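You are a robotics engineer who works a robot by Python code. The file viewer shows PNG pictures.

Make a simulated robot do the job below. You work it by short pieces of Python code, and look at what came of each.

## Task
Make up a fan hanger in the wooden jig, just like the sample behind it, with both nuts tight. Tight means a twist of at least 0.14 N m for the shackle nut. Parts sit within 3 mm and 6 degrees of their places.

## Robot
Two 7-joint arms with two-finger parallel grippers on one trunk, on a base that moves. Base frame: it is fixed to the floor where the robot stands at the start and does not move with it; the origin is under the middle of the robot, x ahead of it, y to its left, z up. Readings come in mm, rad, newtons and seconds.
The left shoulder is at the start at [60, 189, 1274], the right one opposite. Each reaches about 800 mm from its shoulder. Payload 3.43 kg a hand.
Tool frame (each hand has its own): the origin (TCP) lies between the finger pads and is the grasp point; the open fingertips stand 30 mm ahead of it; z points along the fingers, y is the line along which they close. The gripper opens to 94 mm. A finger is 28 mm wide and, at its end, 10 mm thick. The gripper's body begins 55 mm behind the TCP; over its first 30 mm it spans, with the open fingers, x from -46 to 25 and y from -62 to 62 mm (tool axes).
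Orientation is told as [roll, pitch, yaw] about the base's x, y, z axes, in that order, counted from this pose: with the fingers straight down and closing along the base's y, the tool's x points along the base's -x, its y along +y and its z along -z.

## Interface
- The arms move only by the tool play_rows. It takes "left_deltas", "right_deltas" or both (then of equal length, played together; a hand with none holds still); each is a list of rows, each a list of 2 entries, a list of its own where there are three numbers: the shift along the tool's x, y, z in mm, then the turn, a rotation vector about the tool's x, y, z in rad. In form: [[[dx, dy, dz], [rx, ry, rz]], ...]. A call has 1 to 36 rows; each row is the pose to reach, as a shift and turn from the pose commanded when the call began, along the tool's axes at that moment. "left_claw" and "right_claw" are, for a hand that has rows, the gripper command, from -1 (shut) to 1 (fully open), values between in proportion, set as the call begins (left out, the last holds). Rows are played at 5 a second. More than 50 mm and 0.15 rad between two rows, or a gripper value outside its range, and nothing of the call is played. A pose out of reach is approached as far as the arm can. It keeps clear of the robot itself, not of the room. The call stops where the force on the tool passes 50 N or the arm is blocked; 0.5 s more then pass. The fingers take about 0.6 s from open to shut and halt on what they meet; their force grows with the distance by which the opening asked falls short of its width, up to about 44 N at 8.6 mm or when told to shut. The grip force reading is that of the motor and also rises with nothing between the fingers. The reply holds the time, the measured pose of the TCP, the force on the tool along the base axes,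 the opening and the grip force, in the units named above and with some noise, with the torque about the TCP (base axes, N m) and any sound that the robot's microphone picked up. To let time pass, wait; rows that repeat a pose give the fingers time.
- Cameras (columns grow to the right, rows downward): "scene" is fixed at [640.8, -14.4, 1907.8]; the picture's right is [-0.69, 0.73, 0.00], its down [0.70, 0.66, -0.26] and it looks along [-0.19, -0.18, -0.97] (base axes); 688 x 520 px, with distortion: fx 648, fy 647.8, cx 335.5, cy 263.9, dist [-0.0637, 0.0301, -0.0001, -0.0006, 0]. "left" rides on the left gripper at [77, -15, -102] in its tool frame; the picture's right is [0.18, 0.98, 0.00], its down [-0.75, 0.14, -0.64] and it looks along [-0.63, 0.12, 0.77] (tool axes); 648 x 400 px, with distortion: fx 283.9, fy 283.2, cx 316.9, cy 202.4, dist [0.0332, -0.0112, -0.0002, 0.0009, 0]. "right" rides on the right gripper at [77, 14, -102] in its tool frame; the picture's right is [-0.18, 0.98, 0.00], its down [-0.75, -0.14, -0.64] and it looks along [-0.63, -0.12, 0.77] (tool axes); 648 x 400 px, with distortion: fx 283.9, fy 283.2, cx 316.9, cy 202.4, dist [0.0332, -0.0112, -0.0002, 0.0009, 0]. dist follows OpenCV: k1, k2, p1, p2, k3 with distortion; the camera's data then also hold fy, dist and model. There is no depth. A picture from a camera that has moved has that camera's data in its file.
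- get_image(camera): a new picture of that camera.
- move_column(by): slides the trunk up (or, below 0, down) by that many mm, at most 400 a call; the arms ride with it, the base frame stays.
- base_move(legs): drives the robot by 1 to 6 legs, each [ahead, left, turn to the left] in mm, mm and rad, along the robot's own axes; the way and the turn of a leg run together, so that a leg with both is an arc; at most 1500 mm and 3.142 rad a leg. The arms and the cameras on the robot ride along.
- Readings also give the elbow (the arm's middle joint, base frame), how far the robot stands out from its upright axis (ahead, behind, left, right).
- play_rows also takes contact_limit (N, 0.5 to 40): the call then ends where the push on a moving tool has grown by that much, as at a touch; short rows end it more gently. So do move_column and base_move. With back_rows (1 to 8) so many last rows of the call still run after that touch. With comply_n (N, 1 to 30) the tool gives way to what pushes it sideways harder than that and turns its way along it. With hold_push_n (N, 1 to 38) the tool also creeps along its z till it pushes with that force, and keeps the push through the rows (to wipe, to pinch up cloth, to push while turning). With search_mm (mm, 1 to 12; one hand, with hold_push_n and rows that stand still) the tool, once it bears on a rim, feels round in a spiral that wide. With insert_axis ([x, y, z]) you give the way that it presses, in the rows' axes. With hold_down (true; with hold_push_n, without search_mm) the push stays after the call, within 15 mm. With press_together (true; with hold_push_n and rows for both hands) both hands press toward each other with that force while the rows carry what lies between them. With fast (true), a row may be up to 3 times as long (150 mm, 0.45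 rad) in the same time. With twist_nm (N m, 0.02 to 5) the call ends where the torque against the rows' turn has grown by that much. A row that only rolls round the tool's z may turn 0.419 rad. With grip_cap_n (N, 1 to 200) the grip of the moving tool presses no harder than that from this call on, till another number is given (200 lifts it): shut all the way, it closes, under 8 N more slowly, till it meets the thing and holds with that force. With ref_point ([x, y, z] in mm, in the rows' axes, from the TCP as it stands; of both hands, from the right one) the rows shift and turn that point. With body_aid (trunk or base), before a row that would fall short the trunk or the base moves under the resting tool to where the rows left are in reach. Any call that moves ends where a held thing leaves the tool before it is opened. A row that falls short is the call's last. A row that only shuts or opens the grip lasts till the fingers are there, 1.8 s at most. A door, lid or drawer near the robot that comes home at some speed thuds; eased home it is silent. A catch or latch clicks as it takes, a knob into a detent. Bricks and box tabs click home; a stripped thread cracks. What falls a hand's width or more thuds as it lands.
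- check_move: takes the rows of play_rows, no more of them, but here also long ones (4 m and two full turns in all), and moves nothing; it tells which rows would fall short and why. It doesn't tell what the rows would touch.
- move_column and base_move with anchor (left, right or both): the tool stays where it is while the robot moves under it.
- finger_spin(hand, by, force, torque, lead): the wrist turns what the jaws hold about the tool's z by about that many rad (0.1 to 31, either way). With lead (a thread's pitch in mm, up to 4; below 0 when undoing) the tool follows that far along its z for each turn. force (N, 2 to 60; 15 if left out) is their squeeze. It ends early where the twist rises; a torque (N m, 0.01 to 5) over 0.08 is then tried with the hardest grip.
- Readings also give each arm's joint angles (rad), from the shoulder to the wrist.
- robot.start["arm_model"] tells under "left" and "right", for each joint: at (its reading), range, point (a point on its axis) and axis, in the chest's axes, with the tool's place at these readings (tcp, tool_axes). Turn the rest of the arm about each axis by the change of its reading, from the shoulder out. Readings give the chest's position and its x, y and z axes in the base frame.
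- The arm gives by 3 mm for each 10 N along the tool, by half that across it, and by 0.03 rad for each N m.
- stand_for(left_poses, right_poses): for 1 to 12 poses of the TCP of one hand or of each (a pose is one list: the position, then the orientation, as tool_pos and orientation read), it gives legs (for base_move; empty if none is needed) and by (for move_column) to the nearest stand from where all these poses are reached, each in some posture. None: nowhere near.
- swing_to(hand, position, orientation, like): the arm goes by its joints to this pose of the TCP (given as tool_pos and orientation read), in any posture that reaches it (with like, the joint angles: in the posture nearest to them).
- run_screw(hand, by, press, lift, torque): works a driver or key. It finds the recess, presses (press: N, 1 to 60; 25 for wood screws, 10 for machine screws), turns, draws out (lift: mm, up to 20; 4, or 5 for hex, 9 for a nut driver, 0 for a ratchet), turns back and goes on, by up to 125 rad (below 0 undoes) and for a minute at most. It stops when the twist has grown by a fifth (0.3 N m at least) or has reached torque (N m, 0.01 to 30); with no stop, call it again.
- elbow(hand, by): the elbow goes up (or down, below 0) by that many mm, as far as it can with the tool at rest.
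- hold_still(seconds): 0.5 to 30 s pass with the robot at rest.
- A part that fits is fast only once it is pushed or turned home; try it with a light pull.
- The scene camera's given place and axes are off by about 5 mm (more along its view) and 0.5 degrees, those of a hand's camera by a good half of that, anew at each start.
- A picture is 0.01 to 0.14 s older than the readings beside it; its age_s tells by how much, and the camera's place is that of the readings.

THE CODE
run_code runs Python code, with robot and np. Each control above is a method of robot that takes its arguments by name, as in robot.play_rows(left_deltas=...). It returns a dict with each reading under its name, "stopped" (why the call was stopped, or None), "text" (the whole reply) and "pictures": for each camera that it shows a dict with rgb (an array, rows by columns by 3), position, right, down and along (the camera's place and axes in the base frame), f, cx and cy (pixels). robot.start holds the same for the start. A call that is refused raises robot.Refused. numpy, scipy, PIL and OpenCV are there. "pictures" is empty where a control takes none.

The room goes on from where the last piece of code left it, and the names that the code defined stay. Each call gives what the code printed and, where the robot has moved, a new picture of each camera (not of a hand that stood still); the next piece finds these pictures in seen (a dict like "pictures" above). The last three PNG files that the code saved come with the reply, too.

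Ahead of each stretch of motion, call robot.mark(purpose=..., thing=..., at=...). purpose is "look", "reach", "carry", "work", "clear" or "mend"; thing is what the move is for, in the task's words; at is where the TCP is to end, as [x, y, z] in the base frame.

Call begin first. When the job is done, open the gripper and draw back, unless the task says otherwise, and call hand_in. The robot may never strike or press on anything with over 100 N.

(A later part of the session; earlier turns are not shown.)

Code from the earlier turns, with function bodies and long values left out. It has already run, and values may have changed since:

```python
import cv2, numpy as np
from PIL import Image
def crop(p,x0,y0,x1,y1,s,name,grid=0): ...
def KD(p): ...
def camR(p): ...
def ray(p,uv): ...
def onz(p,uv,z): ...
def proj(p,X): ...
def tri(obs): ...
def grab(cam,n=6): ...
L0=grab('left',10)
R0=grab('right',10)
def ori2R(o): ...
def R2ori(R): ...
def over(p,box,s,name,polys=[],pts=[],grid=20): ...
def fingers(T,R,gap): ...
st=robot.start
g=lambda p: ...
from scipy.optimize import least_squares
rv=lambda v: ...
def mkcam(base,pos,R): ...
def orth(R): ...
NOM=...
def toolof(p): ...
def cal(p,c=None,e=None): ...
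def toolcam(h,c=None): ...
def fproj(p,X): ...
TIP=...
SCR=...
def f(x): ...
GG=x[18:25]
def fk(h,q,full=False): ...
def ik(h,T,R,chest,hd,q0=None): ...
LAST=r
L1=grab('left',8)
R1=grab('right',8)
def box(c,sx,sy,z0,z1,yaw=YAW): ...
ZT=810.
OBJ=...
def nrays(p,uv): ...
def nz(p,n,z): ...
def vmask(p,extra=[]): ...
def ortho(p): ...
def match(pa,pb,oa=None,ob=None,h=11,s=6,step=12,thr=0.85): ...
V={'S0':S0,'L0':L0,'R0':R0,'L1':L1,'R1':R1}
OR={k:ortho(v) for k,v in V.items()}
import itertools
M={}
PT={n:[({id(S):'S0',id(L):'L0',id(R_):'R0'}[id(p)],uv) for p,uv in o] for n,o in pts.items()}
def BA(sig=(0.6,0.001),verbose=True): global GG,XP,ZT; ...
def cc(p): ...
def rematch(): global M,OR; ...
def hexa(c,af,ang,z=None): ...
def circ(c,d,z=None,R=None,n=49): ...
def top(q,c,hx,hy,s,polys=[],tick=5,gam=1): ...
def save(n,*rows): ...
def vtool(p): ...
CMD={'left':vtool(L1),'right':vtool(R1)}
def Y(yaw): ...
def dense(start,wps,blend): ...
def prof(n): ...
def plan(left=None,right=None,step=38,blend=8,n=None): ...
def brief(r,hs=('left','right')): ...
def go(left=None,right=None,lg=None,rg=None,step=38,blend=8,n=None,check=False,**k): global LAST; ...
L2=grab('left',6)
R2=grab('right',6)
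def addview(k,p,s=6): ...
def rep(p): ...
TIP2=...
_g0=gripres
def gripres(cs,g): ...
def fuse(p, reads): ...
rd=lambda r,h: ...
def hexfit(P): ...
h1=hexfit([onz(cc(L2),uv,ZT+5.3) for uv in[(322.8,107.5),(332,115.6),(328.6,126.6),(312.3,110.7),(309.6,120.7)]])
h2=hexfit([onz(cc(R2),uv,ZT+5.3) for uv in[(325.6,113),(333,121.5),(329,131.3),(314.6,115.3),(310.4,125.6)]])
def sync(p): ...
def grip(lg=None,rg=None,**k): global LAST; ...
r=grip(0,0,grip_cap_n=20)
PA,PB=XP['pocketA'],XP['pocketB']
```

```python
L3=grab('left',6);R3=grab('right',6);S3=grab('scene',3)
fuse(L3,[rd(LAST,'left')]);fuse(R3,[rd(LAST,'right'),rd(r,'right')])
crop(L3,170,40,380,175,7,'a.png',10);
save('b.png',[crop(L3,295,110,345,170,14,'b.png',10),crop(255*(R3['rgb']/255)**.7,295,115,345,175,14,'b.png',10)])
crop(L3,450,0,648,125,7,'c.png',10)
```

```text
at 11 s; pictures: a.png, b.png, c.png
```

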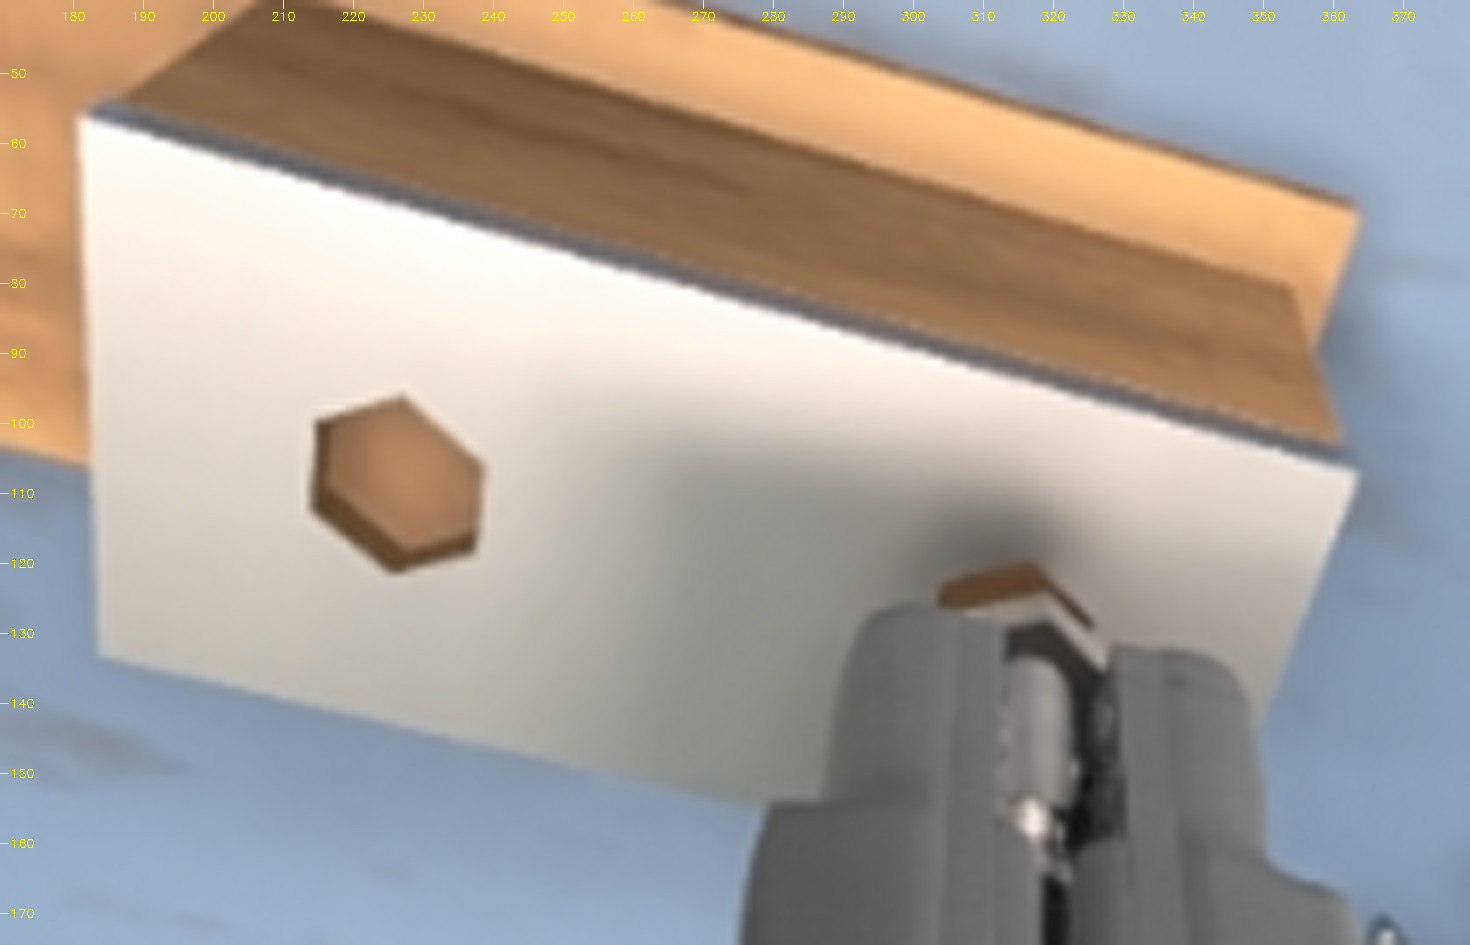

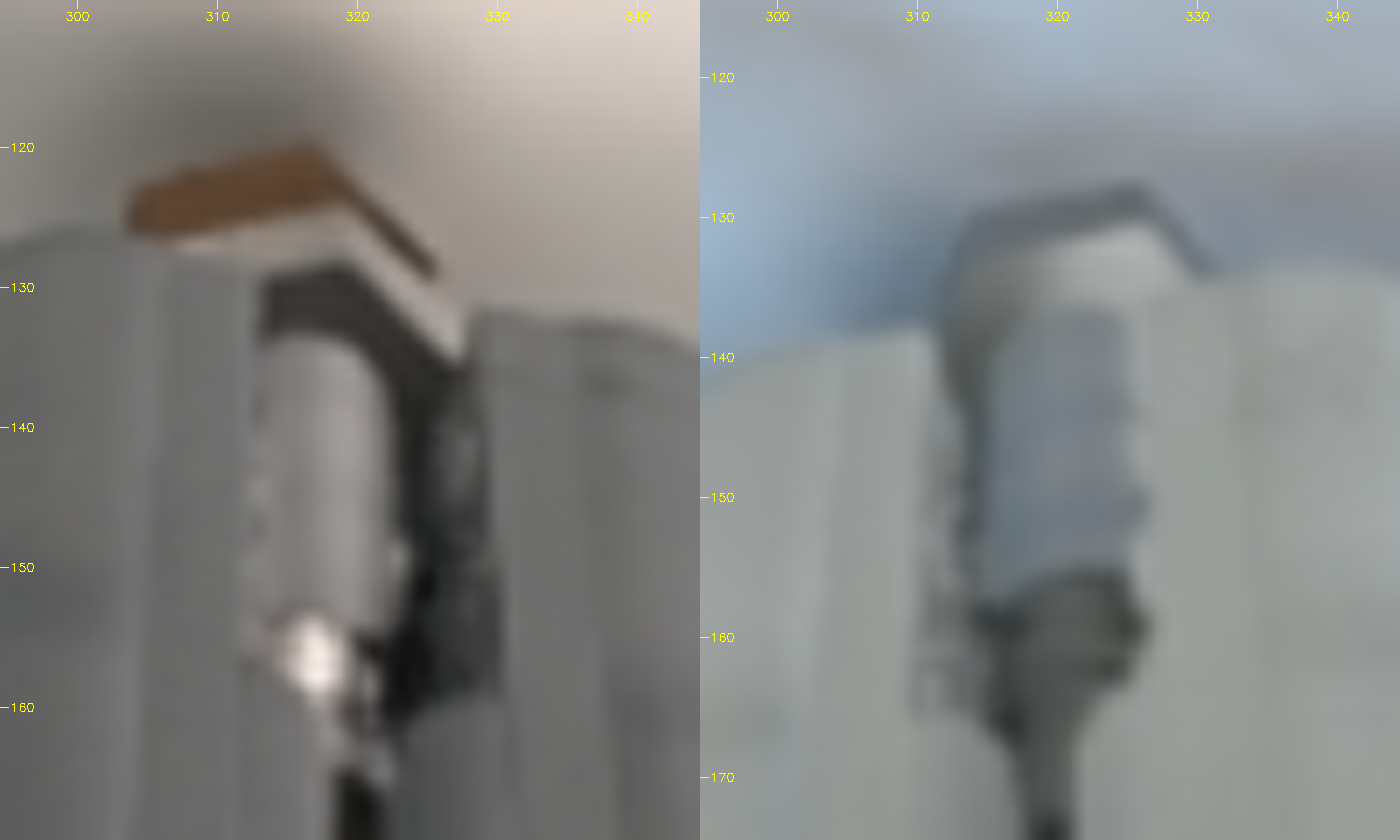

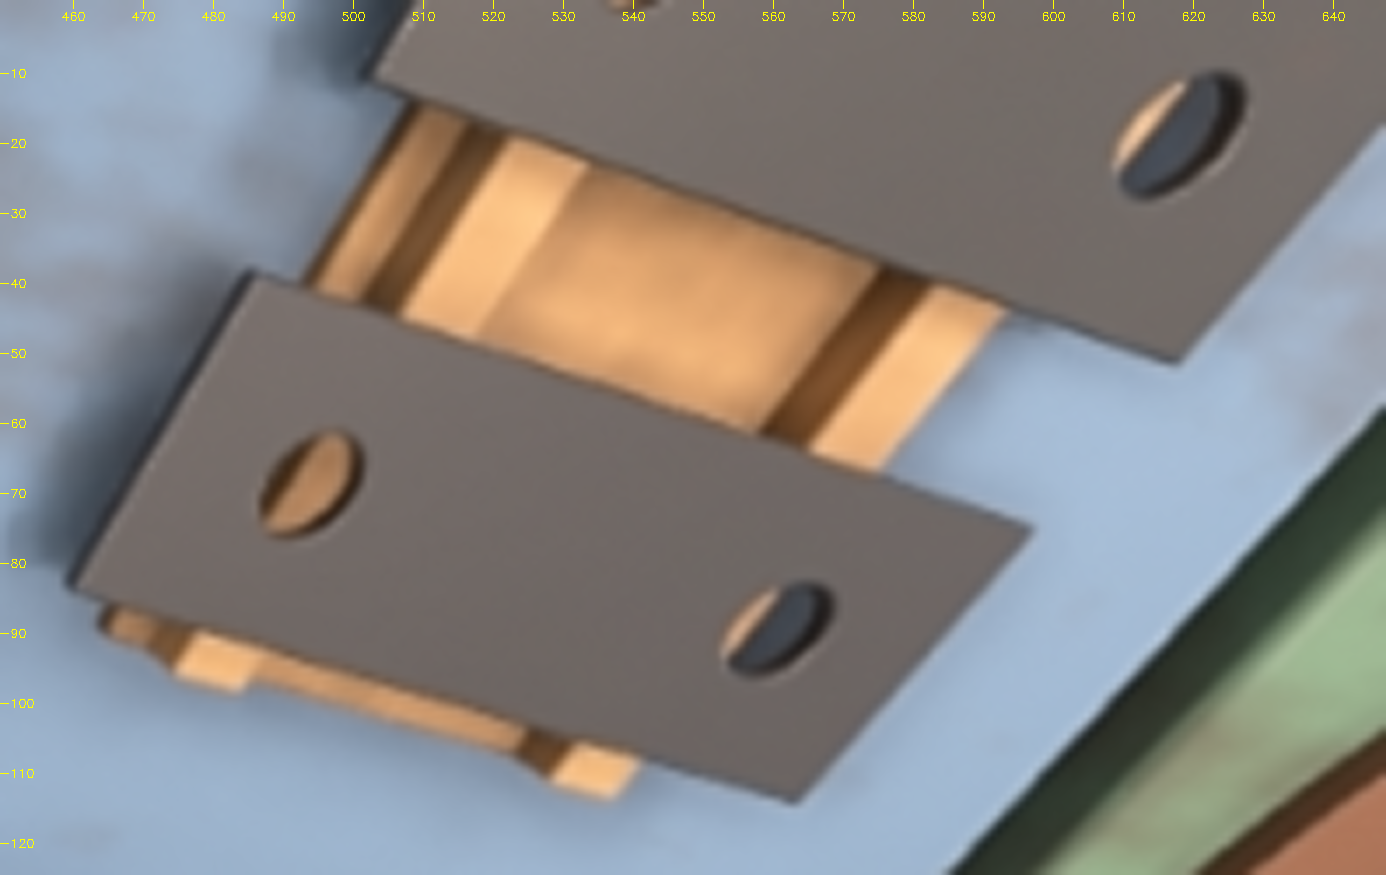

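```python
def _g0(cs,g):
    w,hy,z,sx,sz,y1,y2=g;out=[]
    for h in('left','right'):
        tc=toolcam(h,cs[h])
        out.append((fproj(tc,np.array([[w,-hy,z],[-w,-hy,z],[w,hy,z],[-w,hy,z]]))-TIP[h]).ravel()/0.5)
        out.append((fproj(tc,np.array([[sx,-y2,sz],[sx,-y1,sz],[sx,y1,sz],[sx,y2,sz]]))-SCR[h]).ravel()/0.3)
    out.append([(w-14)/0.5,(hy-47)/0.7,(z-30)/0.4,(sx-25)/5])
    return np.concatenate(out)
for n,uv in[('pocketA',(226.4,109.0)),('c1',(180.6,55.9)),('c2',(363.8,106.9)),('c4',(183.5,133.5)),('p2h1',(494.2,68.9)),('p2h2',(560.7,89.6)),('p1h2',(618.2,18.9))]:PT[n].append(('L3',uv))
addview('L3',L3);addview('R3',R3);BA();rep(L3);rep(R3)
ZJ=(XP['pocketA'][2]+XP['pocketB'][2])/2
hA=hexfit([onz(cc(L3),uv,ZJ) for uv in[(227,96),(239,106.2),(237.8,118.4),(226,121.8),(213.6,112.4),(214.4,99.7)]])
hB=hexfit([onz(cc(L3),uv,ZJ) for uv in[(316.8,119.4),(303.8,122.9)]]+[XP['pocketB']+[7.8,0.33,0]])
print([onz(cc(L3),uv,ZJ) for uv in[(316.8,119.4),(303.8,122.9)]])
T,R=vtool(L3)
for dz in(47,48,49):
    z=T[2]-dz;print(dz,[onz(cc(L3),uv,z)[:2] for uv in[(318.7,128.2),(327,135.6),(313.2,129.7)]],[onz(cc(L3),uv,z-5.3)[:2] for uv in[(318.6,124.1),(325,129.7),(307,126.7)]])
save('a.png',[top(cc(L3),[*T[:2],T[2]-48],16,16,20,[hexa(T,13,.045,T[2]-48),hexa(T,13,.045,T[2]-53.3),hexa(XP['pocketB'],13.6,.043),circ(T,6.6,T[2]-48)],gam=.7),
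 top(cc(R3),[*h2[:2],ZT+5.3],16,16,20,[hexa(XP['bolt2top'],13,h2[2],ZT+5.3),hexa(XP['bolt2top'],13,h2[2],ZT)],gam=.7)])
```

```text
L3 matches 108
R3 matches 417
cost 1747.912046720498 4157 ZT 818.2618953370778 0.7996726385604837
[[ 0.47  0.89  0.91 -4.19  1.93 -1.21  0.12  0.29  0.71  0.66  0.76  0.67]
 [-2.84 -0.6  -6.61 -2.22 -1.4  -6.07  0.11  0.29  0.73  0.62  0.71  0.69]
 [ 2.62 -1.81 -0.85 -9.02  3.58 -1.66  1.15  1.18  1.07  0.98  1.01  0.79]]
[ 13.88  47.72  30.03  24.28 -63.81  21.53  39.22]
L0 [-0.23 -0.64 -0.27  1.17  1.14  0.13]
R0 [ 0.17  1.08 -0.35  0.03 -1.08  0.11]
L1 [ 0.07 -0.4  -0.15 -0.79  0.44 -0.11]
R1 [-0.42  0.3  -0.04  0.03 -0.42 -1.6 ]
L2 [ 0.34 -0.85 -0.94  0.04  0.03 -0.25]
R2 [-0.09  0.59 -0.94  0.98  1.89  0.21]
L3 [-0.73  0.02  0.59 -0.81 -1.2  -0.4 ]
R3 [ 0.96 -0.12  2.1   0.62 -0.72  1.13]
pocketA [484.46  16.26 872.2 ]
pocketB [481.73  67.96 872.24]
nut1 [372.94 -23.84 824.79]
bolt1top [382.24 -65.56 860.31]
bolt2top [ 556.6  -327.57  860.25]
rodhole_far [ 613.49 -344.25  836.09]
rodhole_near [ 600.61 -100.76  836.14]
shackle [ 692.7  -352.92  836.53]
canopy [ 454.19 -330.94  885.88]
c1 [463.4   -9.01 871.65]
c2 [459.16  91.87 871.74]
c3 [503.21  93.52 870.09]
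c4 [507.57  -6.93 872.59]
p1h1 [381.2  170.69 833.28]
p1h2 [379.24 221.96 835.6 ]
p2h1 [423.13 172.22 835.78]
p2h2 [421.08 223.82 835.4 ]
sampA [698.77  25.19 904.74]
sampB [696.45  76.85 905.04]
samphole [ 708.64 -218.96  893.9 ]
left cam [481.1   69.81 932.27] [ -0.42   4.35 121.75]
left vis [480.5   69.71 932.92] [ -1.37   3.25 121.34]
left cmd [482.07  68.26 932.  ] [  0.   0. 118.]
right cam [ 557.73 -326.96  869.26] [ -0.16   3.6  448.72]
right vis [ 558.74 -326.93  871.44] [  0.09   2.68 449.85]
right cmd [ 557.4 -327.6  870. ] [  0.   0. 450.]
hex [485.15  16.49] ang 0.048 af 13.70 res 0.26
hex [482.46  68.35] ang 0.014 af 12.64 res 0.49
[array([474.91,  68.6 , 872.22]), array([479.39,  61.79, 872.22])]
47 [array([473.77,  69.36]), array([476.63,  75.26]), array([475.57,  66.69])] [array([473.78,  69.33]), array([475.93,  73.94]), array([477.32,  63.43])]
48 [array([474.22,  69.51]), array([477.1 ,  75.45]), array([476.03,  66.82])] [array([474.21,  69.47]), array([476.38,  74.11]), array([477.77,  63.53])]
49 [array([474.67,  69.66]), array([477.57,  75.64]), array([476.49,  66.95])] [array([474.64,  69.62]), array([476.82,  74.29]), array([478.23,  63.64])]
at 11 s; pictures: a.png
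```

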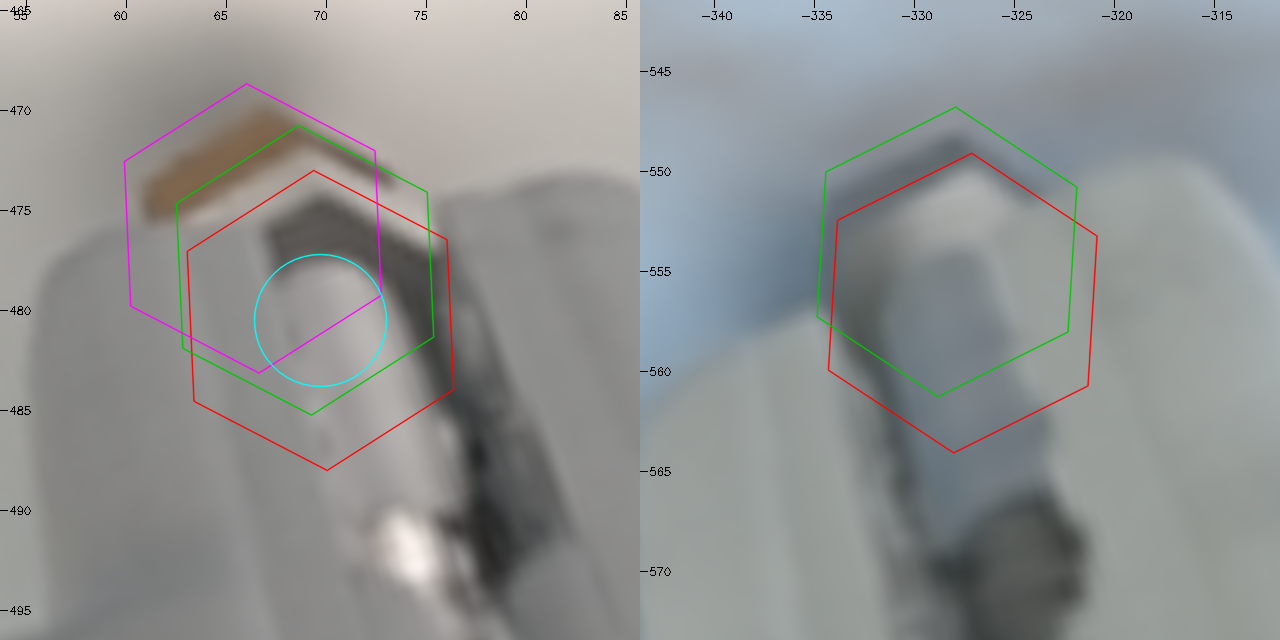

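```python
def resrep(keys):
    for (a,b),m in M.items():
        if a in keys or b in keys:
            P=nz(cc(V[a]),m[0],ZT);d=(P-nz(cc(V[b]),m[1],ZT))[:,:2];print(a,b,len(d),np.median(d,0),d.std(0),(np.abs(d).max(1)>1).sum(),P[:,:2].min(0).round(),P[:,:2].max(0).round())
    for n,o in PT.items():
        if any(k in keys for k,_ in o):print(n,[(k,(fproj(cc(V[k]),XP[n])[0]-uv).round(1).tolist()) for k,uv in o])
resrep(['L3','R3','L2','R2'])
Image.fromarray(np.vstack([np.hstack([(OR[k][0]*900+128).clip(0,255).astype(np.uint8) for k in ks]) for ks in(('L2','L3'),('R2','R3'))])).save('a.png')
```

```text
S0 L2 69 [0.08 0.02] [0.11 0.19] 0 [ 375. -217.] [ 566. -105.]
L0 L2 47 [-0.01  0.04] [0.1  0.19] 0 [ 367. -217.] [502. -98.]
R0 L2 46 [-0.03 -0.06] [0.13 0.22] 0 [ 367. -217.] [558. -98.]
R1 L2 53 [ 0.03 -0.06] [0.07 0.16] 0 [ 455. -217.] [ 566. -169.]
S0 R2 124 [0.05 0.13] [0.11 0.26] 3 [ 470. -296.] [629.  21.]
L0 R2 30 [-0.04  0.09] [0.09 0.11] 0 [ 470. -280.] [621.   5.]
R0 R2 58 [-0.09  0.04] [0.1  0.14] 0 [ 478. -264.] [ 574. -193.]
R1 R2 121 [0.03 0.03] [0.1  0.26] 1 [ 470. -400.] [ 629. -145.]
L2 R2 47 [-0.02  0.09] [0.06 0.14] 0 [ 469. -218.] [ 571. -171.]
S0 L3 43 [-2.07 -0.15] [0.38 0.45] 42 [422. -58.] [621. 253.]
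L0 L3 25 [ 0.68 -0.05] [0.14 0.18] 1 [424. -50.] [624. 134.]
R0 L3 7 [1.66 2.59] [0.07 0.12] 7 [417. 128.] [441. 136.]
L1 L3 21 [0.16 0.15] [0.14 0.18] 0 [423. -58.] [624. 246.]
R1 L3 5 [-0.15  3.13] [0.03 0.11] 5 [559. 217.] [575. 233.]
R2 L3 7 [0.84 7.12] [0.08 0.15] 7 [608. -15.] [624.  17.]
S0 R3 102 [-1.46 -1.26] [0.17 0.26] 102 [ 470. -289.] [629. -18.]
L0 R3 19 [ 1.02 -2.19] [0.12 0.11] 19 [ 472. -291.] [ 552. -210.]
R0 R3 60 [1.77 0.01] [0.12 0.14] 60 [ 473. -264.] [ 577. -192.]
R1 R3 105 [-0.06  0.13] [0.12 0.17] 0 [ 471. -401.] [ 631. -144.]
L2 R3 25 [ 3.1 -2.4] [0.25 0.2 ] 25 [ 472. -220.] [ 545. -180.]
R2 R3 106 [0.08 2.29] [0.3  0.74] 98 [ 479. -401.] [ 632. -112.]
pocketA [('S0', [0.2, 0.4]), ('L0', [0.1, 0.4]), ('R0', [0.0, 0.5]), ('L1', [0.0, 0.5]), ('R1', [-0.2, 0.5]), ('L3', [-0.3, -0.9])]
nut1 [('S0', [0.2, 0.1]), ('L0', [-0.0, -0.3]), ('R0', [0.3, -0.1]), ('L2', [-0.1, 0.0])]
bolt1top [('S0', [0.3, 0.1]), ('L0', [-0.1, 0.1]), ('R0', [0.4, 0.3]), ('L2', [-0.1, -0.2])]
bolt2top [('S0', [0.1, 0.1]), ('L0', [-0.0, -0.0]), ('R0', [-0.3, 0.0]), ('R1', [-0.1, 0.2]), ('R2', [0.1, -0.1])]
c1 [('S0', [-0.0, 0.5]), ('L0', [-0.3, 0.1]), ('R0', [0.3, 1.4]), ('L1', [-0.1, 0.3]), ('R1', [-0.4, 0.5]), ('L3', [0.0, -1.3])]
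c2 [('S0', [-0.2, 0.7]), ('L0', [0.6, 0.5]), ('R0', [1.3, 0.4]), ('L1', [0.1, 0.4]), ('R1', [0.4, 0.5]), ('L3', [-0.6, -1.0])]
c4 [('S0', [0.9, 0.2]), ('L0', [0.0, 0.7]), ('R0', [-0.8, 1.2]), ('L1', [-0.4, 0.8]), ('R1', [-0.3, 0.8]), ('L3', [-0.1, -1.5])]
p1h2 [('S0', [0.1, -0.2]), ('L0', [0.3, 0.9]), ('L1', [0.1, 0.6]), ('L3', [-0.4, -0.8])]
p2h1 [('S0', [0.4, -0.2]), ('L0', [0.2, 0.7]), ('L1', [0.1, 0.7]), ('L3', [-0.4, -0.6])]
p2h2 [('S0', [0.1, -0.3]), ('L0', [0.3, 0.8]), ('L1', [0.3, 0.6]), ('L3', [-0.5, -0.6])]
at 11 s; pictures: a.png
```

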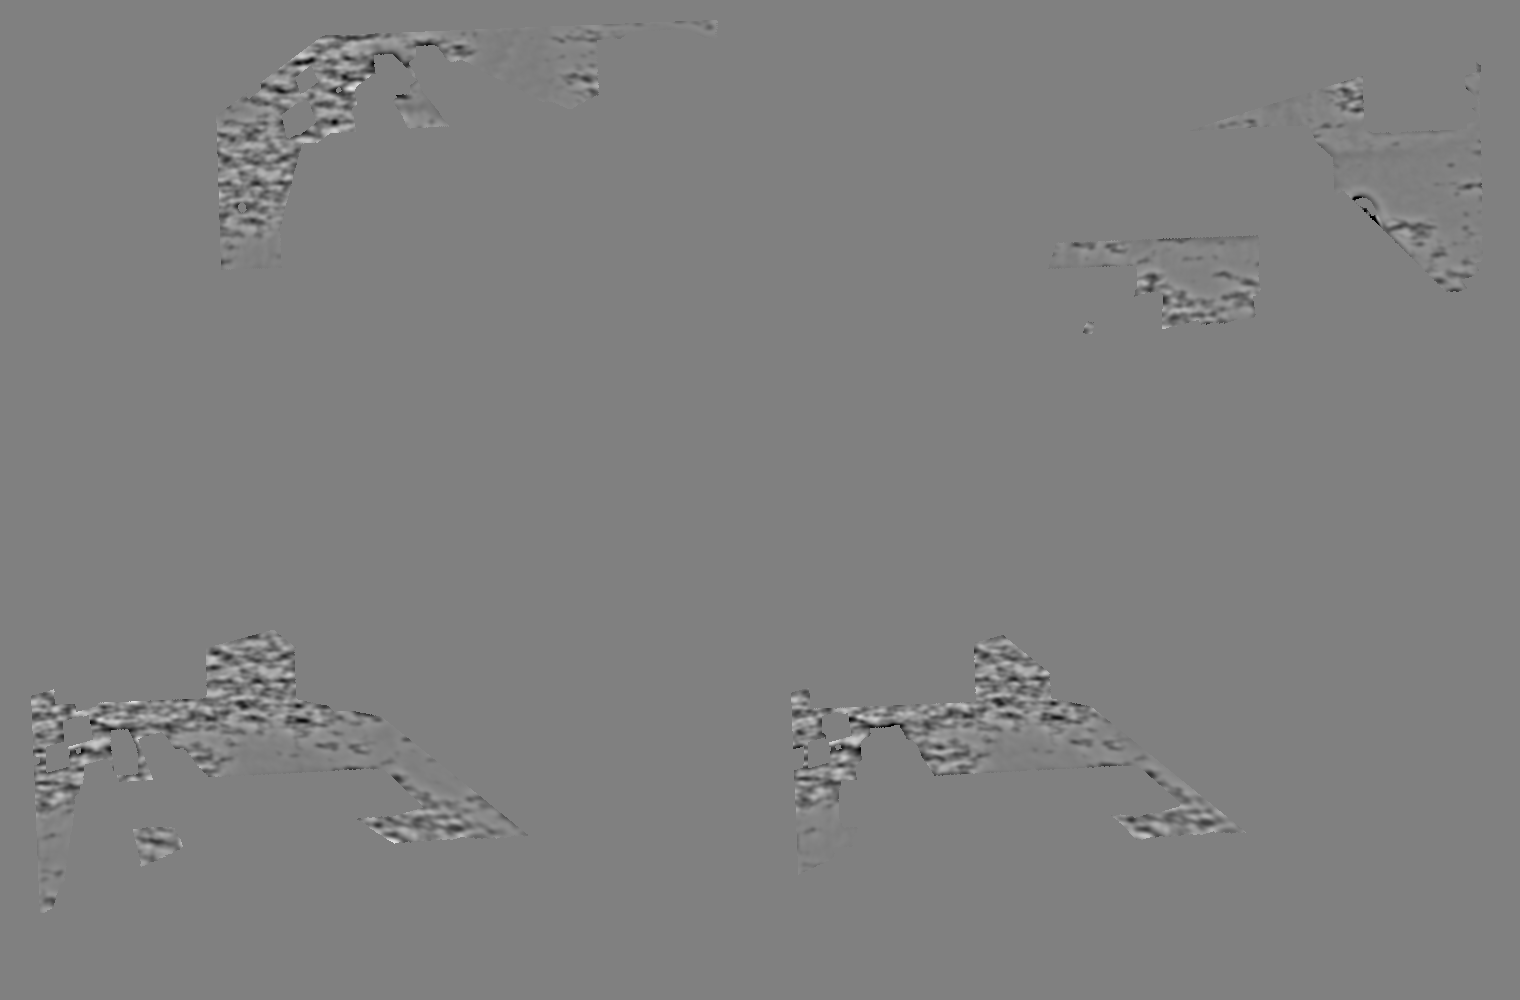

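```python
NEW={'jigbase':box((486,-23),50,240,817,828),'jigblock':box((483.3,42.5),50,106,817,874),'jigrest':box((490,-122),50,18,817,888),'sample':box((720,-10),110,250,817,907),'sampcan':box((709,-170),104,150,817,937),
'rack':box((402,198),92,92,817,834),'spanner':box((588,186),40,190,817,826,-0.78),'rod':box((607.7,-222.4),22,290,817,837,.053),
'canopy':box((454.7,-331),102,102,817,888),'bolt1':box((382.5,-65),18,18,817,862),'bolt2':box((557,-327.5),18,18,817,862),'nut1':box((373,-23.6),18,18,817,826),
'nut2':box((757,-379),22,22,817,826),'shackle':box((693.5,-353),40,40,817,838)}
OBJ=dict(NEW)
for v in V.values():v['objs']=dict(OBJ)
del OBJ['bolt1']
def rematch():
    global OR,M
    OR={k:ortho(v) for k,v in V.items()};M={}
    for a,b in itertools.combinations(V,2):
        m=match(V[a],V[b],OR[a],OR[b],step=10)
        if m:M[a,b]=m
rematch();BA();rep(L3);rep(R3);resrep(['L3'])
OR={k:ortho(v) for k,v in V.items()}
ZJ=(XP['pocketA'][2]+XP['pocketB'][2])/2
hA=hexfit([onz(cc(L3),uv,ZJ) for uv in[(227,96),(239,106.2),(237.8,118.4),(226,121.8),(213.6,112.4),(214.4,99.7)]])
print([onz(cc(L3),uv,ZJ) for uv in[(316.8,119.4),(303.8,122.9)]])
T,R=vtool(L3)
for dz in(47,48,49):
    z=T[2]-dz;print(dz,[onz(cc(L3),uv,z)[:2] for uv in[(318.7,128.2),(327,135.6),(313.2,129.7)]],[onz(cc(L3),uv,z-5.3)[:2] for uv in[(318.6,124.1),(325,129.7),(307,126.7)]])
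save('a.png',[top(cc(L3),[*T[:2],T[2]-48],16,16,20,[hexa(T,13,.045,T[2]-48),hexa(T,13,.045,T[2]-53.3),hexa(XP['pocketB'],13.6,.043),circ(T,6.6,T[2]-48)],gam=.7),
 top(cc(R3),[*h2[:2],ZT+5.3],16,16,20,[hexa(XP['bolt2top'],13,h2[2],ZT+5.3),hexa(XP['bolt2top'],13,h2[2],ZT)],gam=.7)])
```

```text
cost 259.49835971859846 4027 ZT 818.0304650739058 0.7980766734283004
[[  0.43   0.89   1.03  -3.94   2.2   -1.3    0.12   0.29   0.71   0.6    0.73   0.66]
 [ -2.8   -0.63  -6.5   -2.35  -1.68  -6.19   0.11   0.29   0.73   0.59   0.7    0.69]
 [  3.48  -3.21  -2.4  -10.45   2.6   -1.72   0.94   1.07   1.06   0.88   0.81   0.77]]
[ 13.87  47.7   30.05  24.16 -63.67  21.56  39.26]
L0 [-0.5  -0.34  0.26  0.93  0.5   0.26]
R0 [ 0.04  0.89  0.38  0.13 -0.97  0.45]
L1 [ 0.19 -0.38  0.08 -0.27 -0.1   0.33]
R1 [-0.14  0.11  0.52  0.2  -0.22 -1.23]
L2 [ 0.49 -0.61 -0.94 -0.92 -0.14 -0.35]
R2 [ 0.03  0.43 -0.53  0.26  1.02  0.3 ]
L3 [-0.6  -0.29 -0.71 -0.15  0.12 -0.8 ]
R3 [ 0.59  0.18  0.91  0.94 -0.46  0.33]
pocketA [484.3   16.4  871.88]
pocketB [481.98  68.32 872.21]
nut1 [373.15 -23.67 824.5 ]
bolt1top [382.42 -65.45 860.24]
bolt2top [ 557.09 -327.76  860.27]
rodhole_far [ 614.08 -344.46  836.04]
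rodhole_near [ 601.11 -100.53  836.04]
shackle [ 693.44 -353.17  836.47]
canopy [ 454.49 -331.15  885.91]
c1 [463.3   -8.79 871.38]
c2 [459.03  91.72 871.57]
c3 [503.46  93.92 870.13]
c4 [507.51  -6.74 872.  ]
p1h1 [381.32 171.18 833.04]
p1h2 [379.14 223.02 833.39]
p2h1 [423.25 173.   833.47]
p2h2 [421.2  224.95 833.07]
sampA [699.28  25.6  904.77]
sampB [696.94  77.33 905.06]
samphole [ 709.34 -218.92  893.8 ]
left cam [481.1   69.81 932.27] [ -0.42   4.35 121.75]
left vis [480.51  69.44 931.54] [ -0.56   4.48 120.94]
left cmd [482.07  68.26 932.  ] [  0.   0. 118.]
right cam [ 557.73 -326.96  869.26] [ -0.16   3.6  448.72]
right vis [ 558.35 -326.66  870.23] [  0.48   2.78 449.06]
right cmd [ 557.4 -327.6  870. ] [  0.   0. 450.]
S0 L3 40 [-0.02  0.04] [0.13 0.18] 0 [ 427. -113.] [628. 248.]
L0 L3 23 [0.01 0.03] [0.12 0.15] 0 [427. -93.] [628. 127.]
R0 L3 4 [ 0.17 -0.01] [0.04 0.09] 0 [427. 128.] [437. 138.]
L1 L3 18 [-0.03 -0.06] [0.1  0.12] 0 [427. -53.] [618. 238.]
R2 L3 23 [ 0.02 -0.  ] [0.16 0.44] 1 [ 547. -123.] [628.  17.]
L3 R3 5 [-0.01 -0.  ] [0.05 0.19] 0 [ 546. -122.] [ 566. -102.]
pocketA [('S0', [0.2, 0.2]), ('L0', [0.0, 0.1]), ('R0', [-0.1, 0.2]), ('L1', [0.1, 0.0]), ('R1', [-0.2, -0.0]), ('L3', [-0.2, -0.1])]
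c1 [('S0', [0.1, 0.4]), ('L0', [-0.3, -0.1]), ('R0', [0.2, 1.1]), ('L1', [0.0, -0.2]), ('R1', [-0.3, 0.1]), ('L3', [0.0, -0.5])]
c2 [('S0', [-0.4, 0.4]), ('L0', [0.3, 0.2]), ('R0', [0.9, 0.2]), ('L1', [-0.0, -0.2]), ('R1', [0.2, 0.0]), ('L3', [-0.1, -0.3])]
c4 [('S0', [0.9, 0.0]), ('L0', [0.0, 0.4]), ('R0', [-0.9, 0.9]), ('L1', [-0.2, 0.3]), ('R1', [-0.4, 0.3]), ('L3', [-0.0, -0.5])]
p1h2 [('S0', [0.0, -0.0]), ('L0', [0.2, 0.4]), ('L1', [-0.0, 0.1]), ('L3', [-0.1, -0.4])]
p2h1 [('S0', [0.2, -0.0]), ('L0', [0.0, 0.2]), ('L1', [-0.0, 0.2]), ('L3', [-0.1, -0.2])]
p2h2 [('S0', [-0.1, -0.1]), ('L0', [0.2, 0.3]), ('L1', [0.2, 0.2]), ('L3', [-0.2, -0.2])]
hex [484.45  16.52] ang 0.048 af 13.58 res 0.25
[array([474.33,  68.2 , 872.05]), array([478.77,  61.44, 872.05])]
47 [array([473.71,  69.11]), array([476.57,  75.01]), array([475.5 ,  66.44])] [array([473.71,  69.08]), array([475.86,  73.69]), array([477.24,  63.18])]
48 [array([474.16,  69.26]), array([477.04,  75.2 ]), array([475.96,  66.58])] [array([474.14,  69.23]), array([476.31,  73.86]), array([477.69,  63.29])]
49 [array([474.61,  69.41]), array([477.5 ,  75.39]), array([476.42,  66.71])] [array([474.57,  69.37]), array([476.75,  74.04]), array([478.15,  63.4 ])]
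at 11 s; pictures: a.png
```

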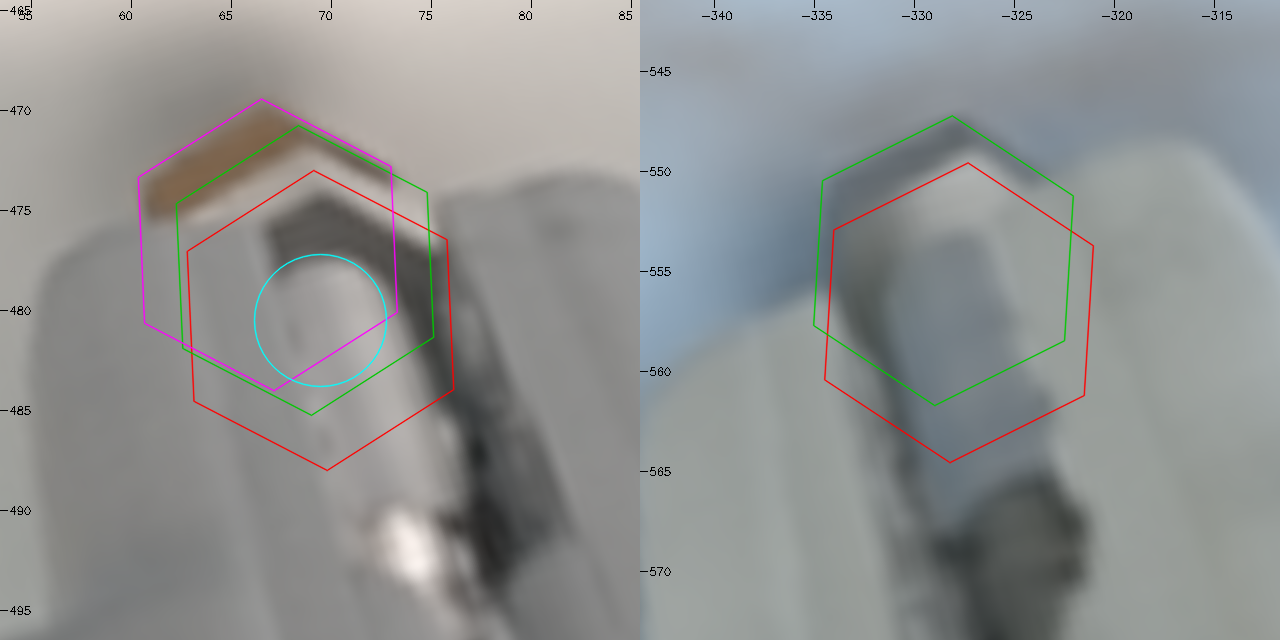

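```python
CMD['left']=(vtool(L3)[0],CMD['left'][1]);T,R=CMD['left']
d=np.array([1.2,-1.0,0])
robot.mark(purpose='carry',thing='bolt for the shackle, into its pocket',at=(T+d+[0,0,-13]).tolist())
r=go([(T+d+[0,0,-3],R),(T+d+[0,0,-13],R)],step=3,blend=.5,contact_limit=4)
def look(h,k=None,n=5,ba=True):
    p=grab(h,n);fuse(p,[rd(LAST,h)]);p['objs']=dict(OBJ)
    for it in range(2):
        o=ortho(p);A=[];B=[]
        for a in V:
            m=match(V[a],p,OR[a],o,s=7 if it==0 else 4,step=8)
            if m:A.append(nz(cc(V[a]),m[0],ZT));B.append(m[1])
        if not A:print('no matches');break
        p['ms']=(np.vstack(A),np.vstack(B));refit(p,quiet=it==0)
    return p
def refit(p,known=[],quiet=False):
    def f(e):
        q=cal(p,e=e);out=[e/np.repeat((.7,.0012),3)]
        if 'ms' in p:
            d=(nz(q,p['ms'][1],ZT)-p['ms'][0])[:,:2].ravel()/.35;out.append(d/(1+d*d)**.25)
        for X,uv in known:out.append((fproj(q,X)[0]-uv)/.3)
        return np.concatenate(out)
    s=least_squares(f,p.get('e',np.zeros(6)),x_scale='jac');p['e']=s.x
    if not quiet:print('n',len(s.fun)//2,'rms',np.sqrt(np.mean(s.fun**2)).round(2));rep(p)
L4=look('left');crop(L4,270,100,370,180,10,'a.png',10)
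```

```text
t 12.8 stopped: stopped in row 6 (left hand): the force on the tool changed by as much as was asked; the commanded pose now lies on the row's line, as far along as the tool got
left [483.1, 67.2, 923.9] [-0.002, 0.004, 0.122] F [0.0, -0.3, 0.0] M [0.01, -0.01, -0.03] gap 6.3 grip 33.4 q [-0.456, 0.78, 0.368, 1.676, 0.0, 0.319, 0.127]
left joints allow a turn about the tool's z of: [3.142, -2.793]
trunk travel left (down, up): [-802.0, 188.0]
stopped in row 6 (left hand): the force on the tool changed by as much as was asked; the commanded pose now lies on the row's line, as far along as the tool got
n 214 rms 0.41
left cam [483.03  68.22 924.39] [ -0.77   3.47 122.29]
left vis [482.46  68.72 923.6 ] [  0.04   3.04 121.95]
left cmd [483.1  67.2 923.9] [ -2.   4. 122.]
at 13 s; pictures: scene, left, a.png
```

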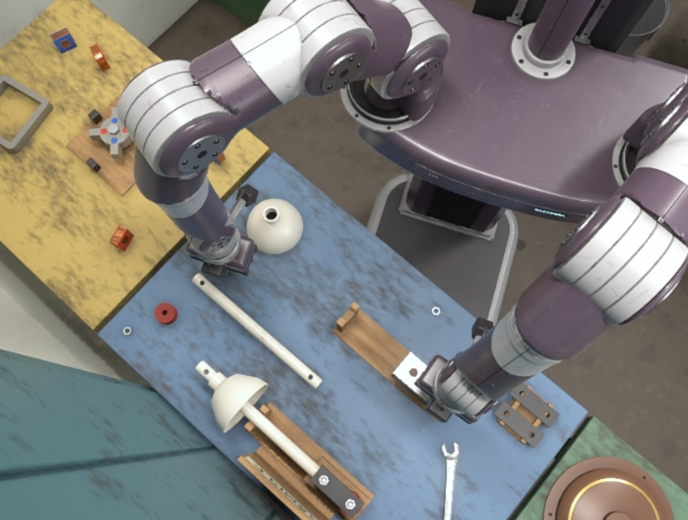

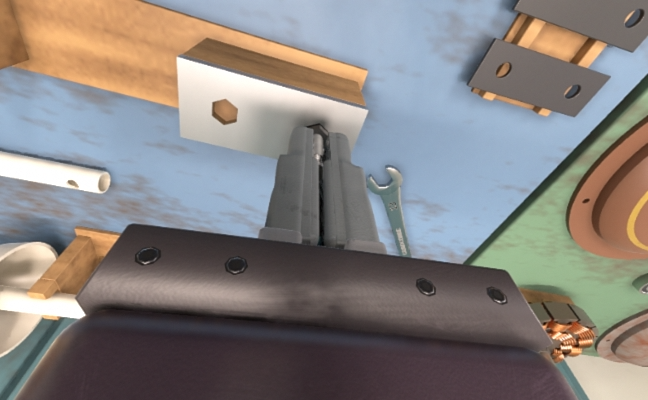

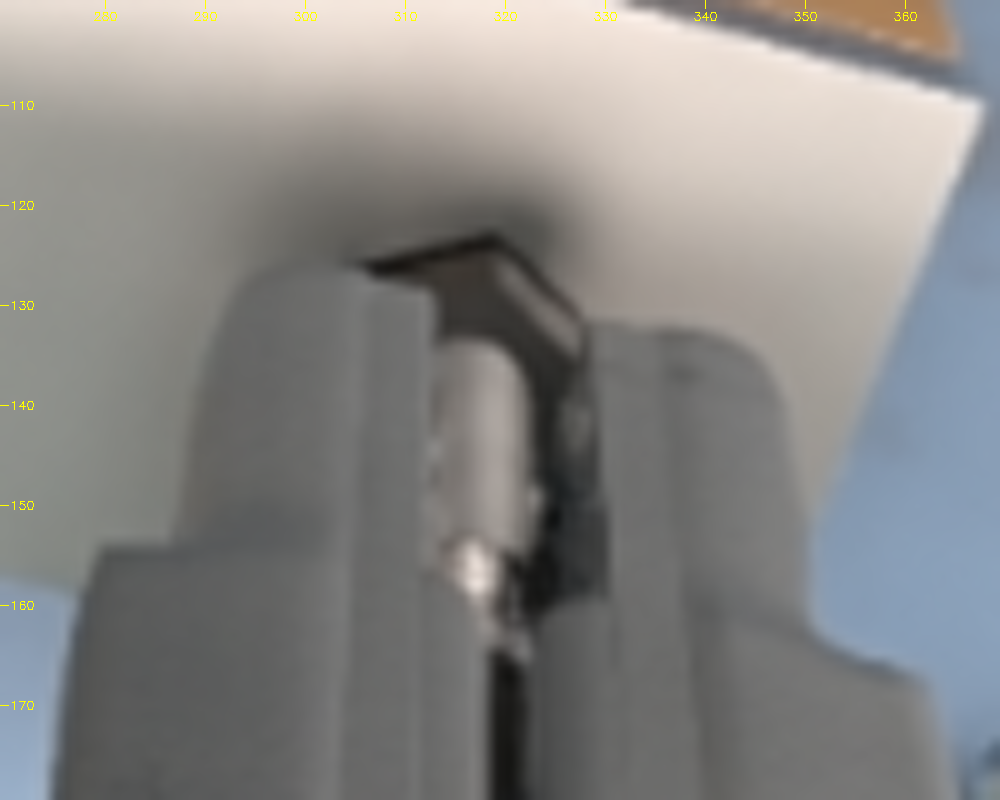

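```python
PB=np.array([482.1,68.45,872.05])
save('a.png',[top(cc(L4),[478,68.5,872.05],9,11,50,tick=1,gam=.6)])
q=cc(L4)
from scipy.ndimage import map_coordinates
for ang in(np.pi+.045-np.pi/6,np.pi+.045+np.pi/6):
    nrm=np.array([np.cos(ang),np.sin(ang),0]);tg=np.array([-nrm[1],nrm[0],0]);rs=np.arange(4.5,8.6,.25)
    print([int(np.mean([map_coordinates(q['rgb'].mean(2),fproj(q,PB+nrm*a+tg*b)[:,::-1].T,order=3)[0] for b in np.linspace(-1.5,1.5,7)])) for a in rs],nrm)
print(rs)
```

```text
[72, 84, 93, 98, 96, 86, 70, 58, 59, 73, 87, 95, 99, 101, 103, 105, 107] [-0.89  0.46  0.  ]
[61, 57, 54, 49, 41, 33, 30, 37, 53, 71, 85, 91, 92, 92, 93, 94, 96] [-0.84 -0.54  0.  ]
[4.5  4.75 5.   5.25 5.5  5.75 6.   6.25 6.5  6.75 7.   7.25 7.5  7.75 8.   8.25 8.5 ]
at 13 s; pictures: a.png
```

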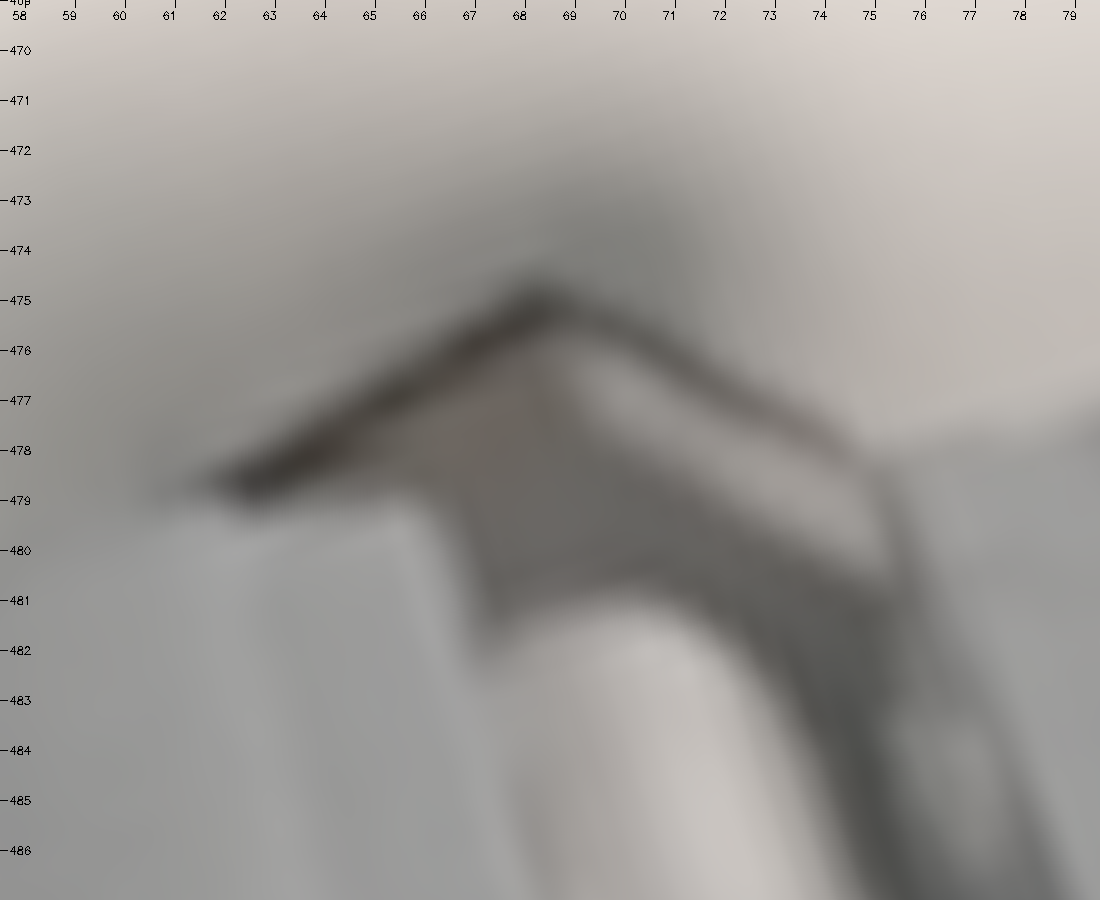

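```python
CMD['left']=vtool(L4);T,R=CMD['left']
d=np.array([-.55,-.5,0])
r=go([(T+d+[0,0,.1],R),(T+d+[0,0,-6],R)],step=1.2,blend=.1,contact_limit=5)
L5=look('left');save('a.png',[top(cc(L5),[478,68.5,872.05],9,11,40,tick=1,gam=.6)])
```

```text
t 15.3 stopped: stopped in row 8 (left hand): the force on the tool changed by as much as was asked; the commanded pose now lies on the row's line, as far along as the tool got
left [481.9, 68.1, 920.3] [-0.002, 0.005, 0.122] F [-1.6, 0.0, -0.4] M [-0.05, 0.07, 0.03] gap 6.3 grip 33.5 q [-0.456, 0.792, 0.37, 1.667, 0.002, 0.314, 0.126]
left joints allow a turn about the tool's z of: [3.142, -2.793]
trunk travel left (down, up): [-802.0, 188.0]
stopped in row 8 (left hand): the force on the tool changed by as much as was asked; the commanded pose now lies on the row's line, as far along as the tool got
n 180 rms 0.38
left cam [481.85  68.1  920.37] [ -1.12   4.83 122.02]
left vis [482.14  68.46 919.05] [ -0.28   4.47 121.82]
left cmd [481.9  68.1 920.3] [ -2.   5. 122.]
at 15 s; pictures: scene, left, a.png
```

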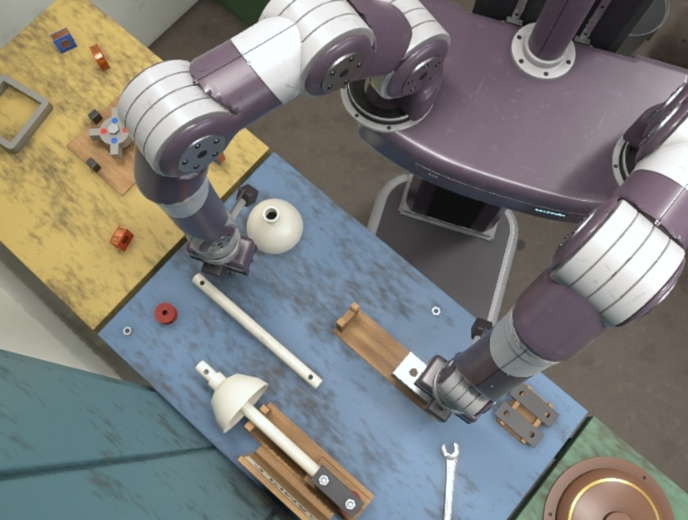

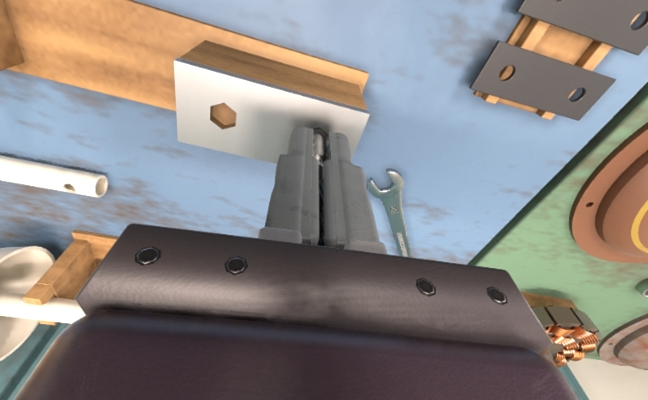

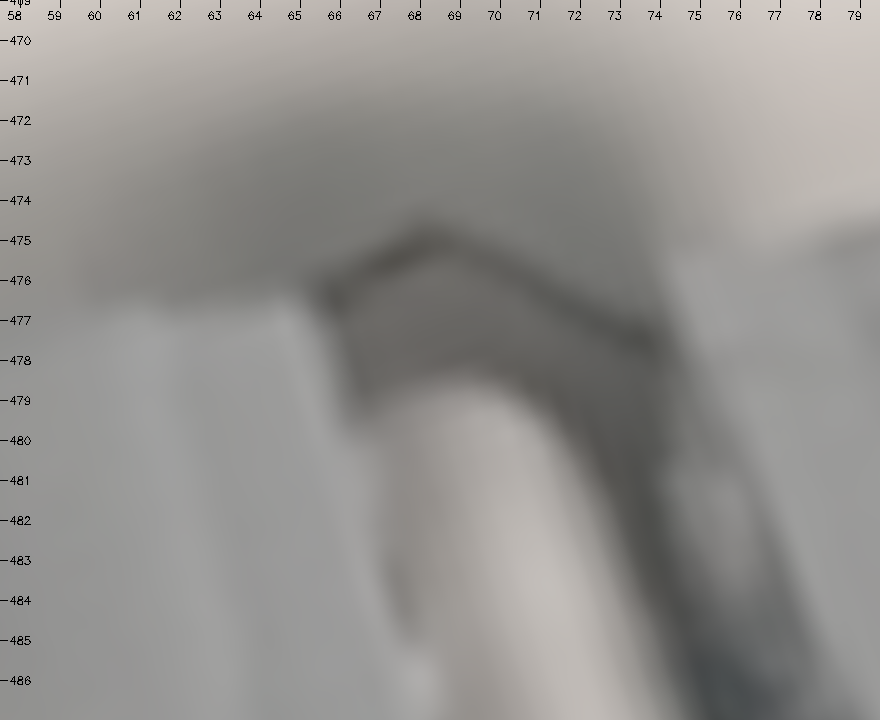

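```python
CMD['left']=vtool(L5);T,R=CMD['left']
CMD['right']=(vtool(R3)[0],CMD['right'][1])
PA=np.array([484.45,16.5,872.05])
robot.mark(purpose='clear',thing='bolt for the shackle',at=T.tolist())
grip(lg=28)
c2=(XP['p2h1']+XP['p2h2'])/2
robot.mark(purpose='carry',thing='bolt for the rod, to the jig (left hand on to a plate)',at=[PA[0],PA[1],928])
OBJ['bolt1']=box(PB,12,12,870,912);del OBJ['bolt2']
Tr=CMD['right'][0]
r=go([(T+[0,0,40],R),([445,150,950],Y(.06)),([c2[0],c2[1],915],Y(.04)),([c2[0],c2[1],880],Y(.04))],
 [(Tr+[0,0,45],Y(.45)),([525,-170,960],Y(.5)),([490,-20,955],Y(.557)),([PA[0]+.8,PA[1]+.5,942],Y(.557)),([PA[0]+.8,PA[1]+.5,928],Y(.557))],lg=94,step=34)
L6=look('left');R6=look('right')
save('a.png',[top(cc(R6),[480,16.5,876],12,14,35,[hexa(PA,13.6,.045)],tick=2,gam=.7)])
save('b.png',[top(cc(L6),[402,198,833.3],50,62,10)])
crop(R6,270,50,470,180,7,'c.png',10)
```

```text
t 16.0 stopped: None
left [481.8, 67.8, 920.5] [0.0, 0.005, 0.122] F [-0.7, 0.6, -0.1] M [0.02, 0.0, 0.01] gap 28.4 grip 0.1 q [-0.457, 0.791, 0.37, 1.669, 0.0, 0.316, 0.129]
left_mean force: [-0.51, -0.39, -0.05]
right_mean force: [0.02, 0.05, 0.23]
left joints allow a turn about the tool's z of: [3.142, -2.793]
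trunk travel left (down, up): [-802.0, 188.0]
t 19.9 stopped: None
left [422.5, 199.4, 881.8] [0.0, -0.001, 0.036] F [-0.4, 0.2, 0.4] M [0.02, 0.0, 0.02] gap 93.7 grip 0.1 q [-0.08, 0.815, 0.464, 1.712, -0.002, 0.147, -0.33]
right [484.7, 17.0, 928.3] [0.001, 0.003, 0.559] F [-0.2, 0.0, -1.0] M [0.0, 0.02, 0.0] gap 6.6 grip 30.8 q [-0.45, 0.731, 0.363, 1.796, 0.005, 0.25, 0.335]
left joints allow a turn about the tool's z of: [2.618, -3.316]
right joints allow a turn about the tool's z of: [2.618, -3.316]
trunk travel left (down, up): [-802.0, 188.0]
n 44 rms 0.66
left cam [422.3  199.19 881.42] [-0.71 -0.91 36.38]
left vis [421.77 200.   881.62] [-1.   -0.24 37.76]
left cmd [422.23 198.97 880.  ] [ 0.  0. 40.]
n 210 rms 0.45
right cam [484.76  16.77 927.56] [  1.53   1.85 558.76]
right vis [484.59  17.11 927.69] [  0.9    0.37 560.18]
right cmd [485.25  17.   928.  ] [  0.   0. 557.]
at 20 s; pictures: scene, right, left, a.png, b.png, c.png
```

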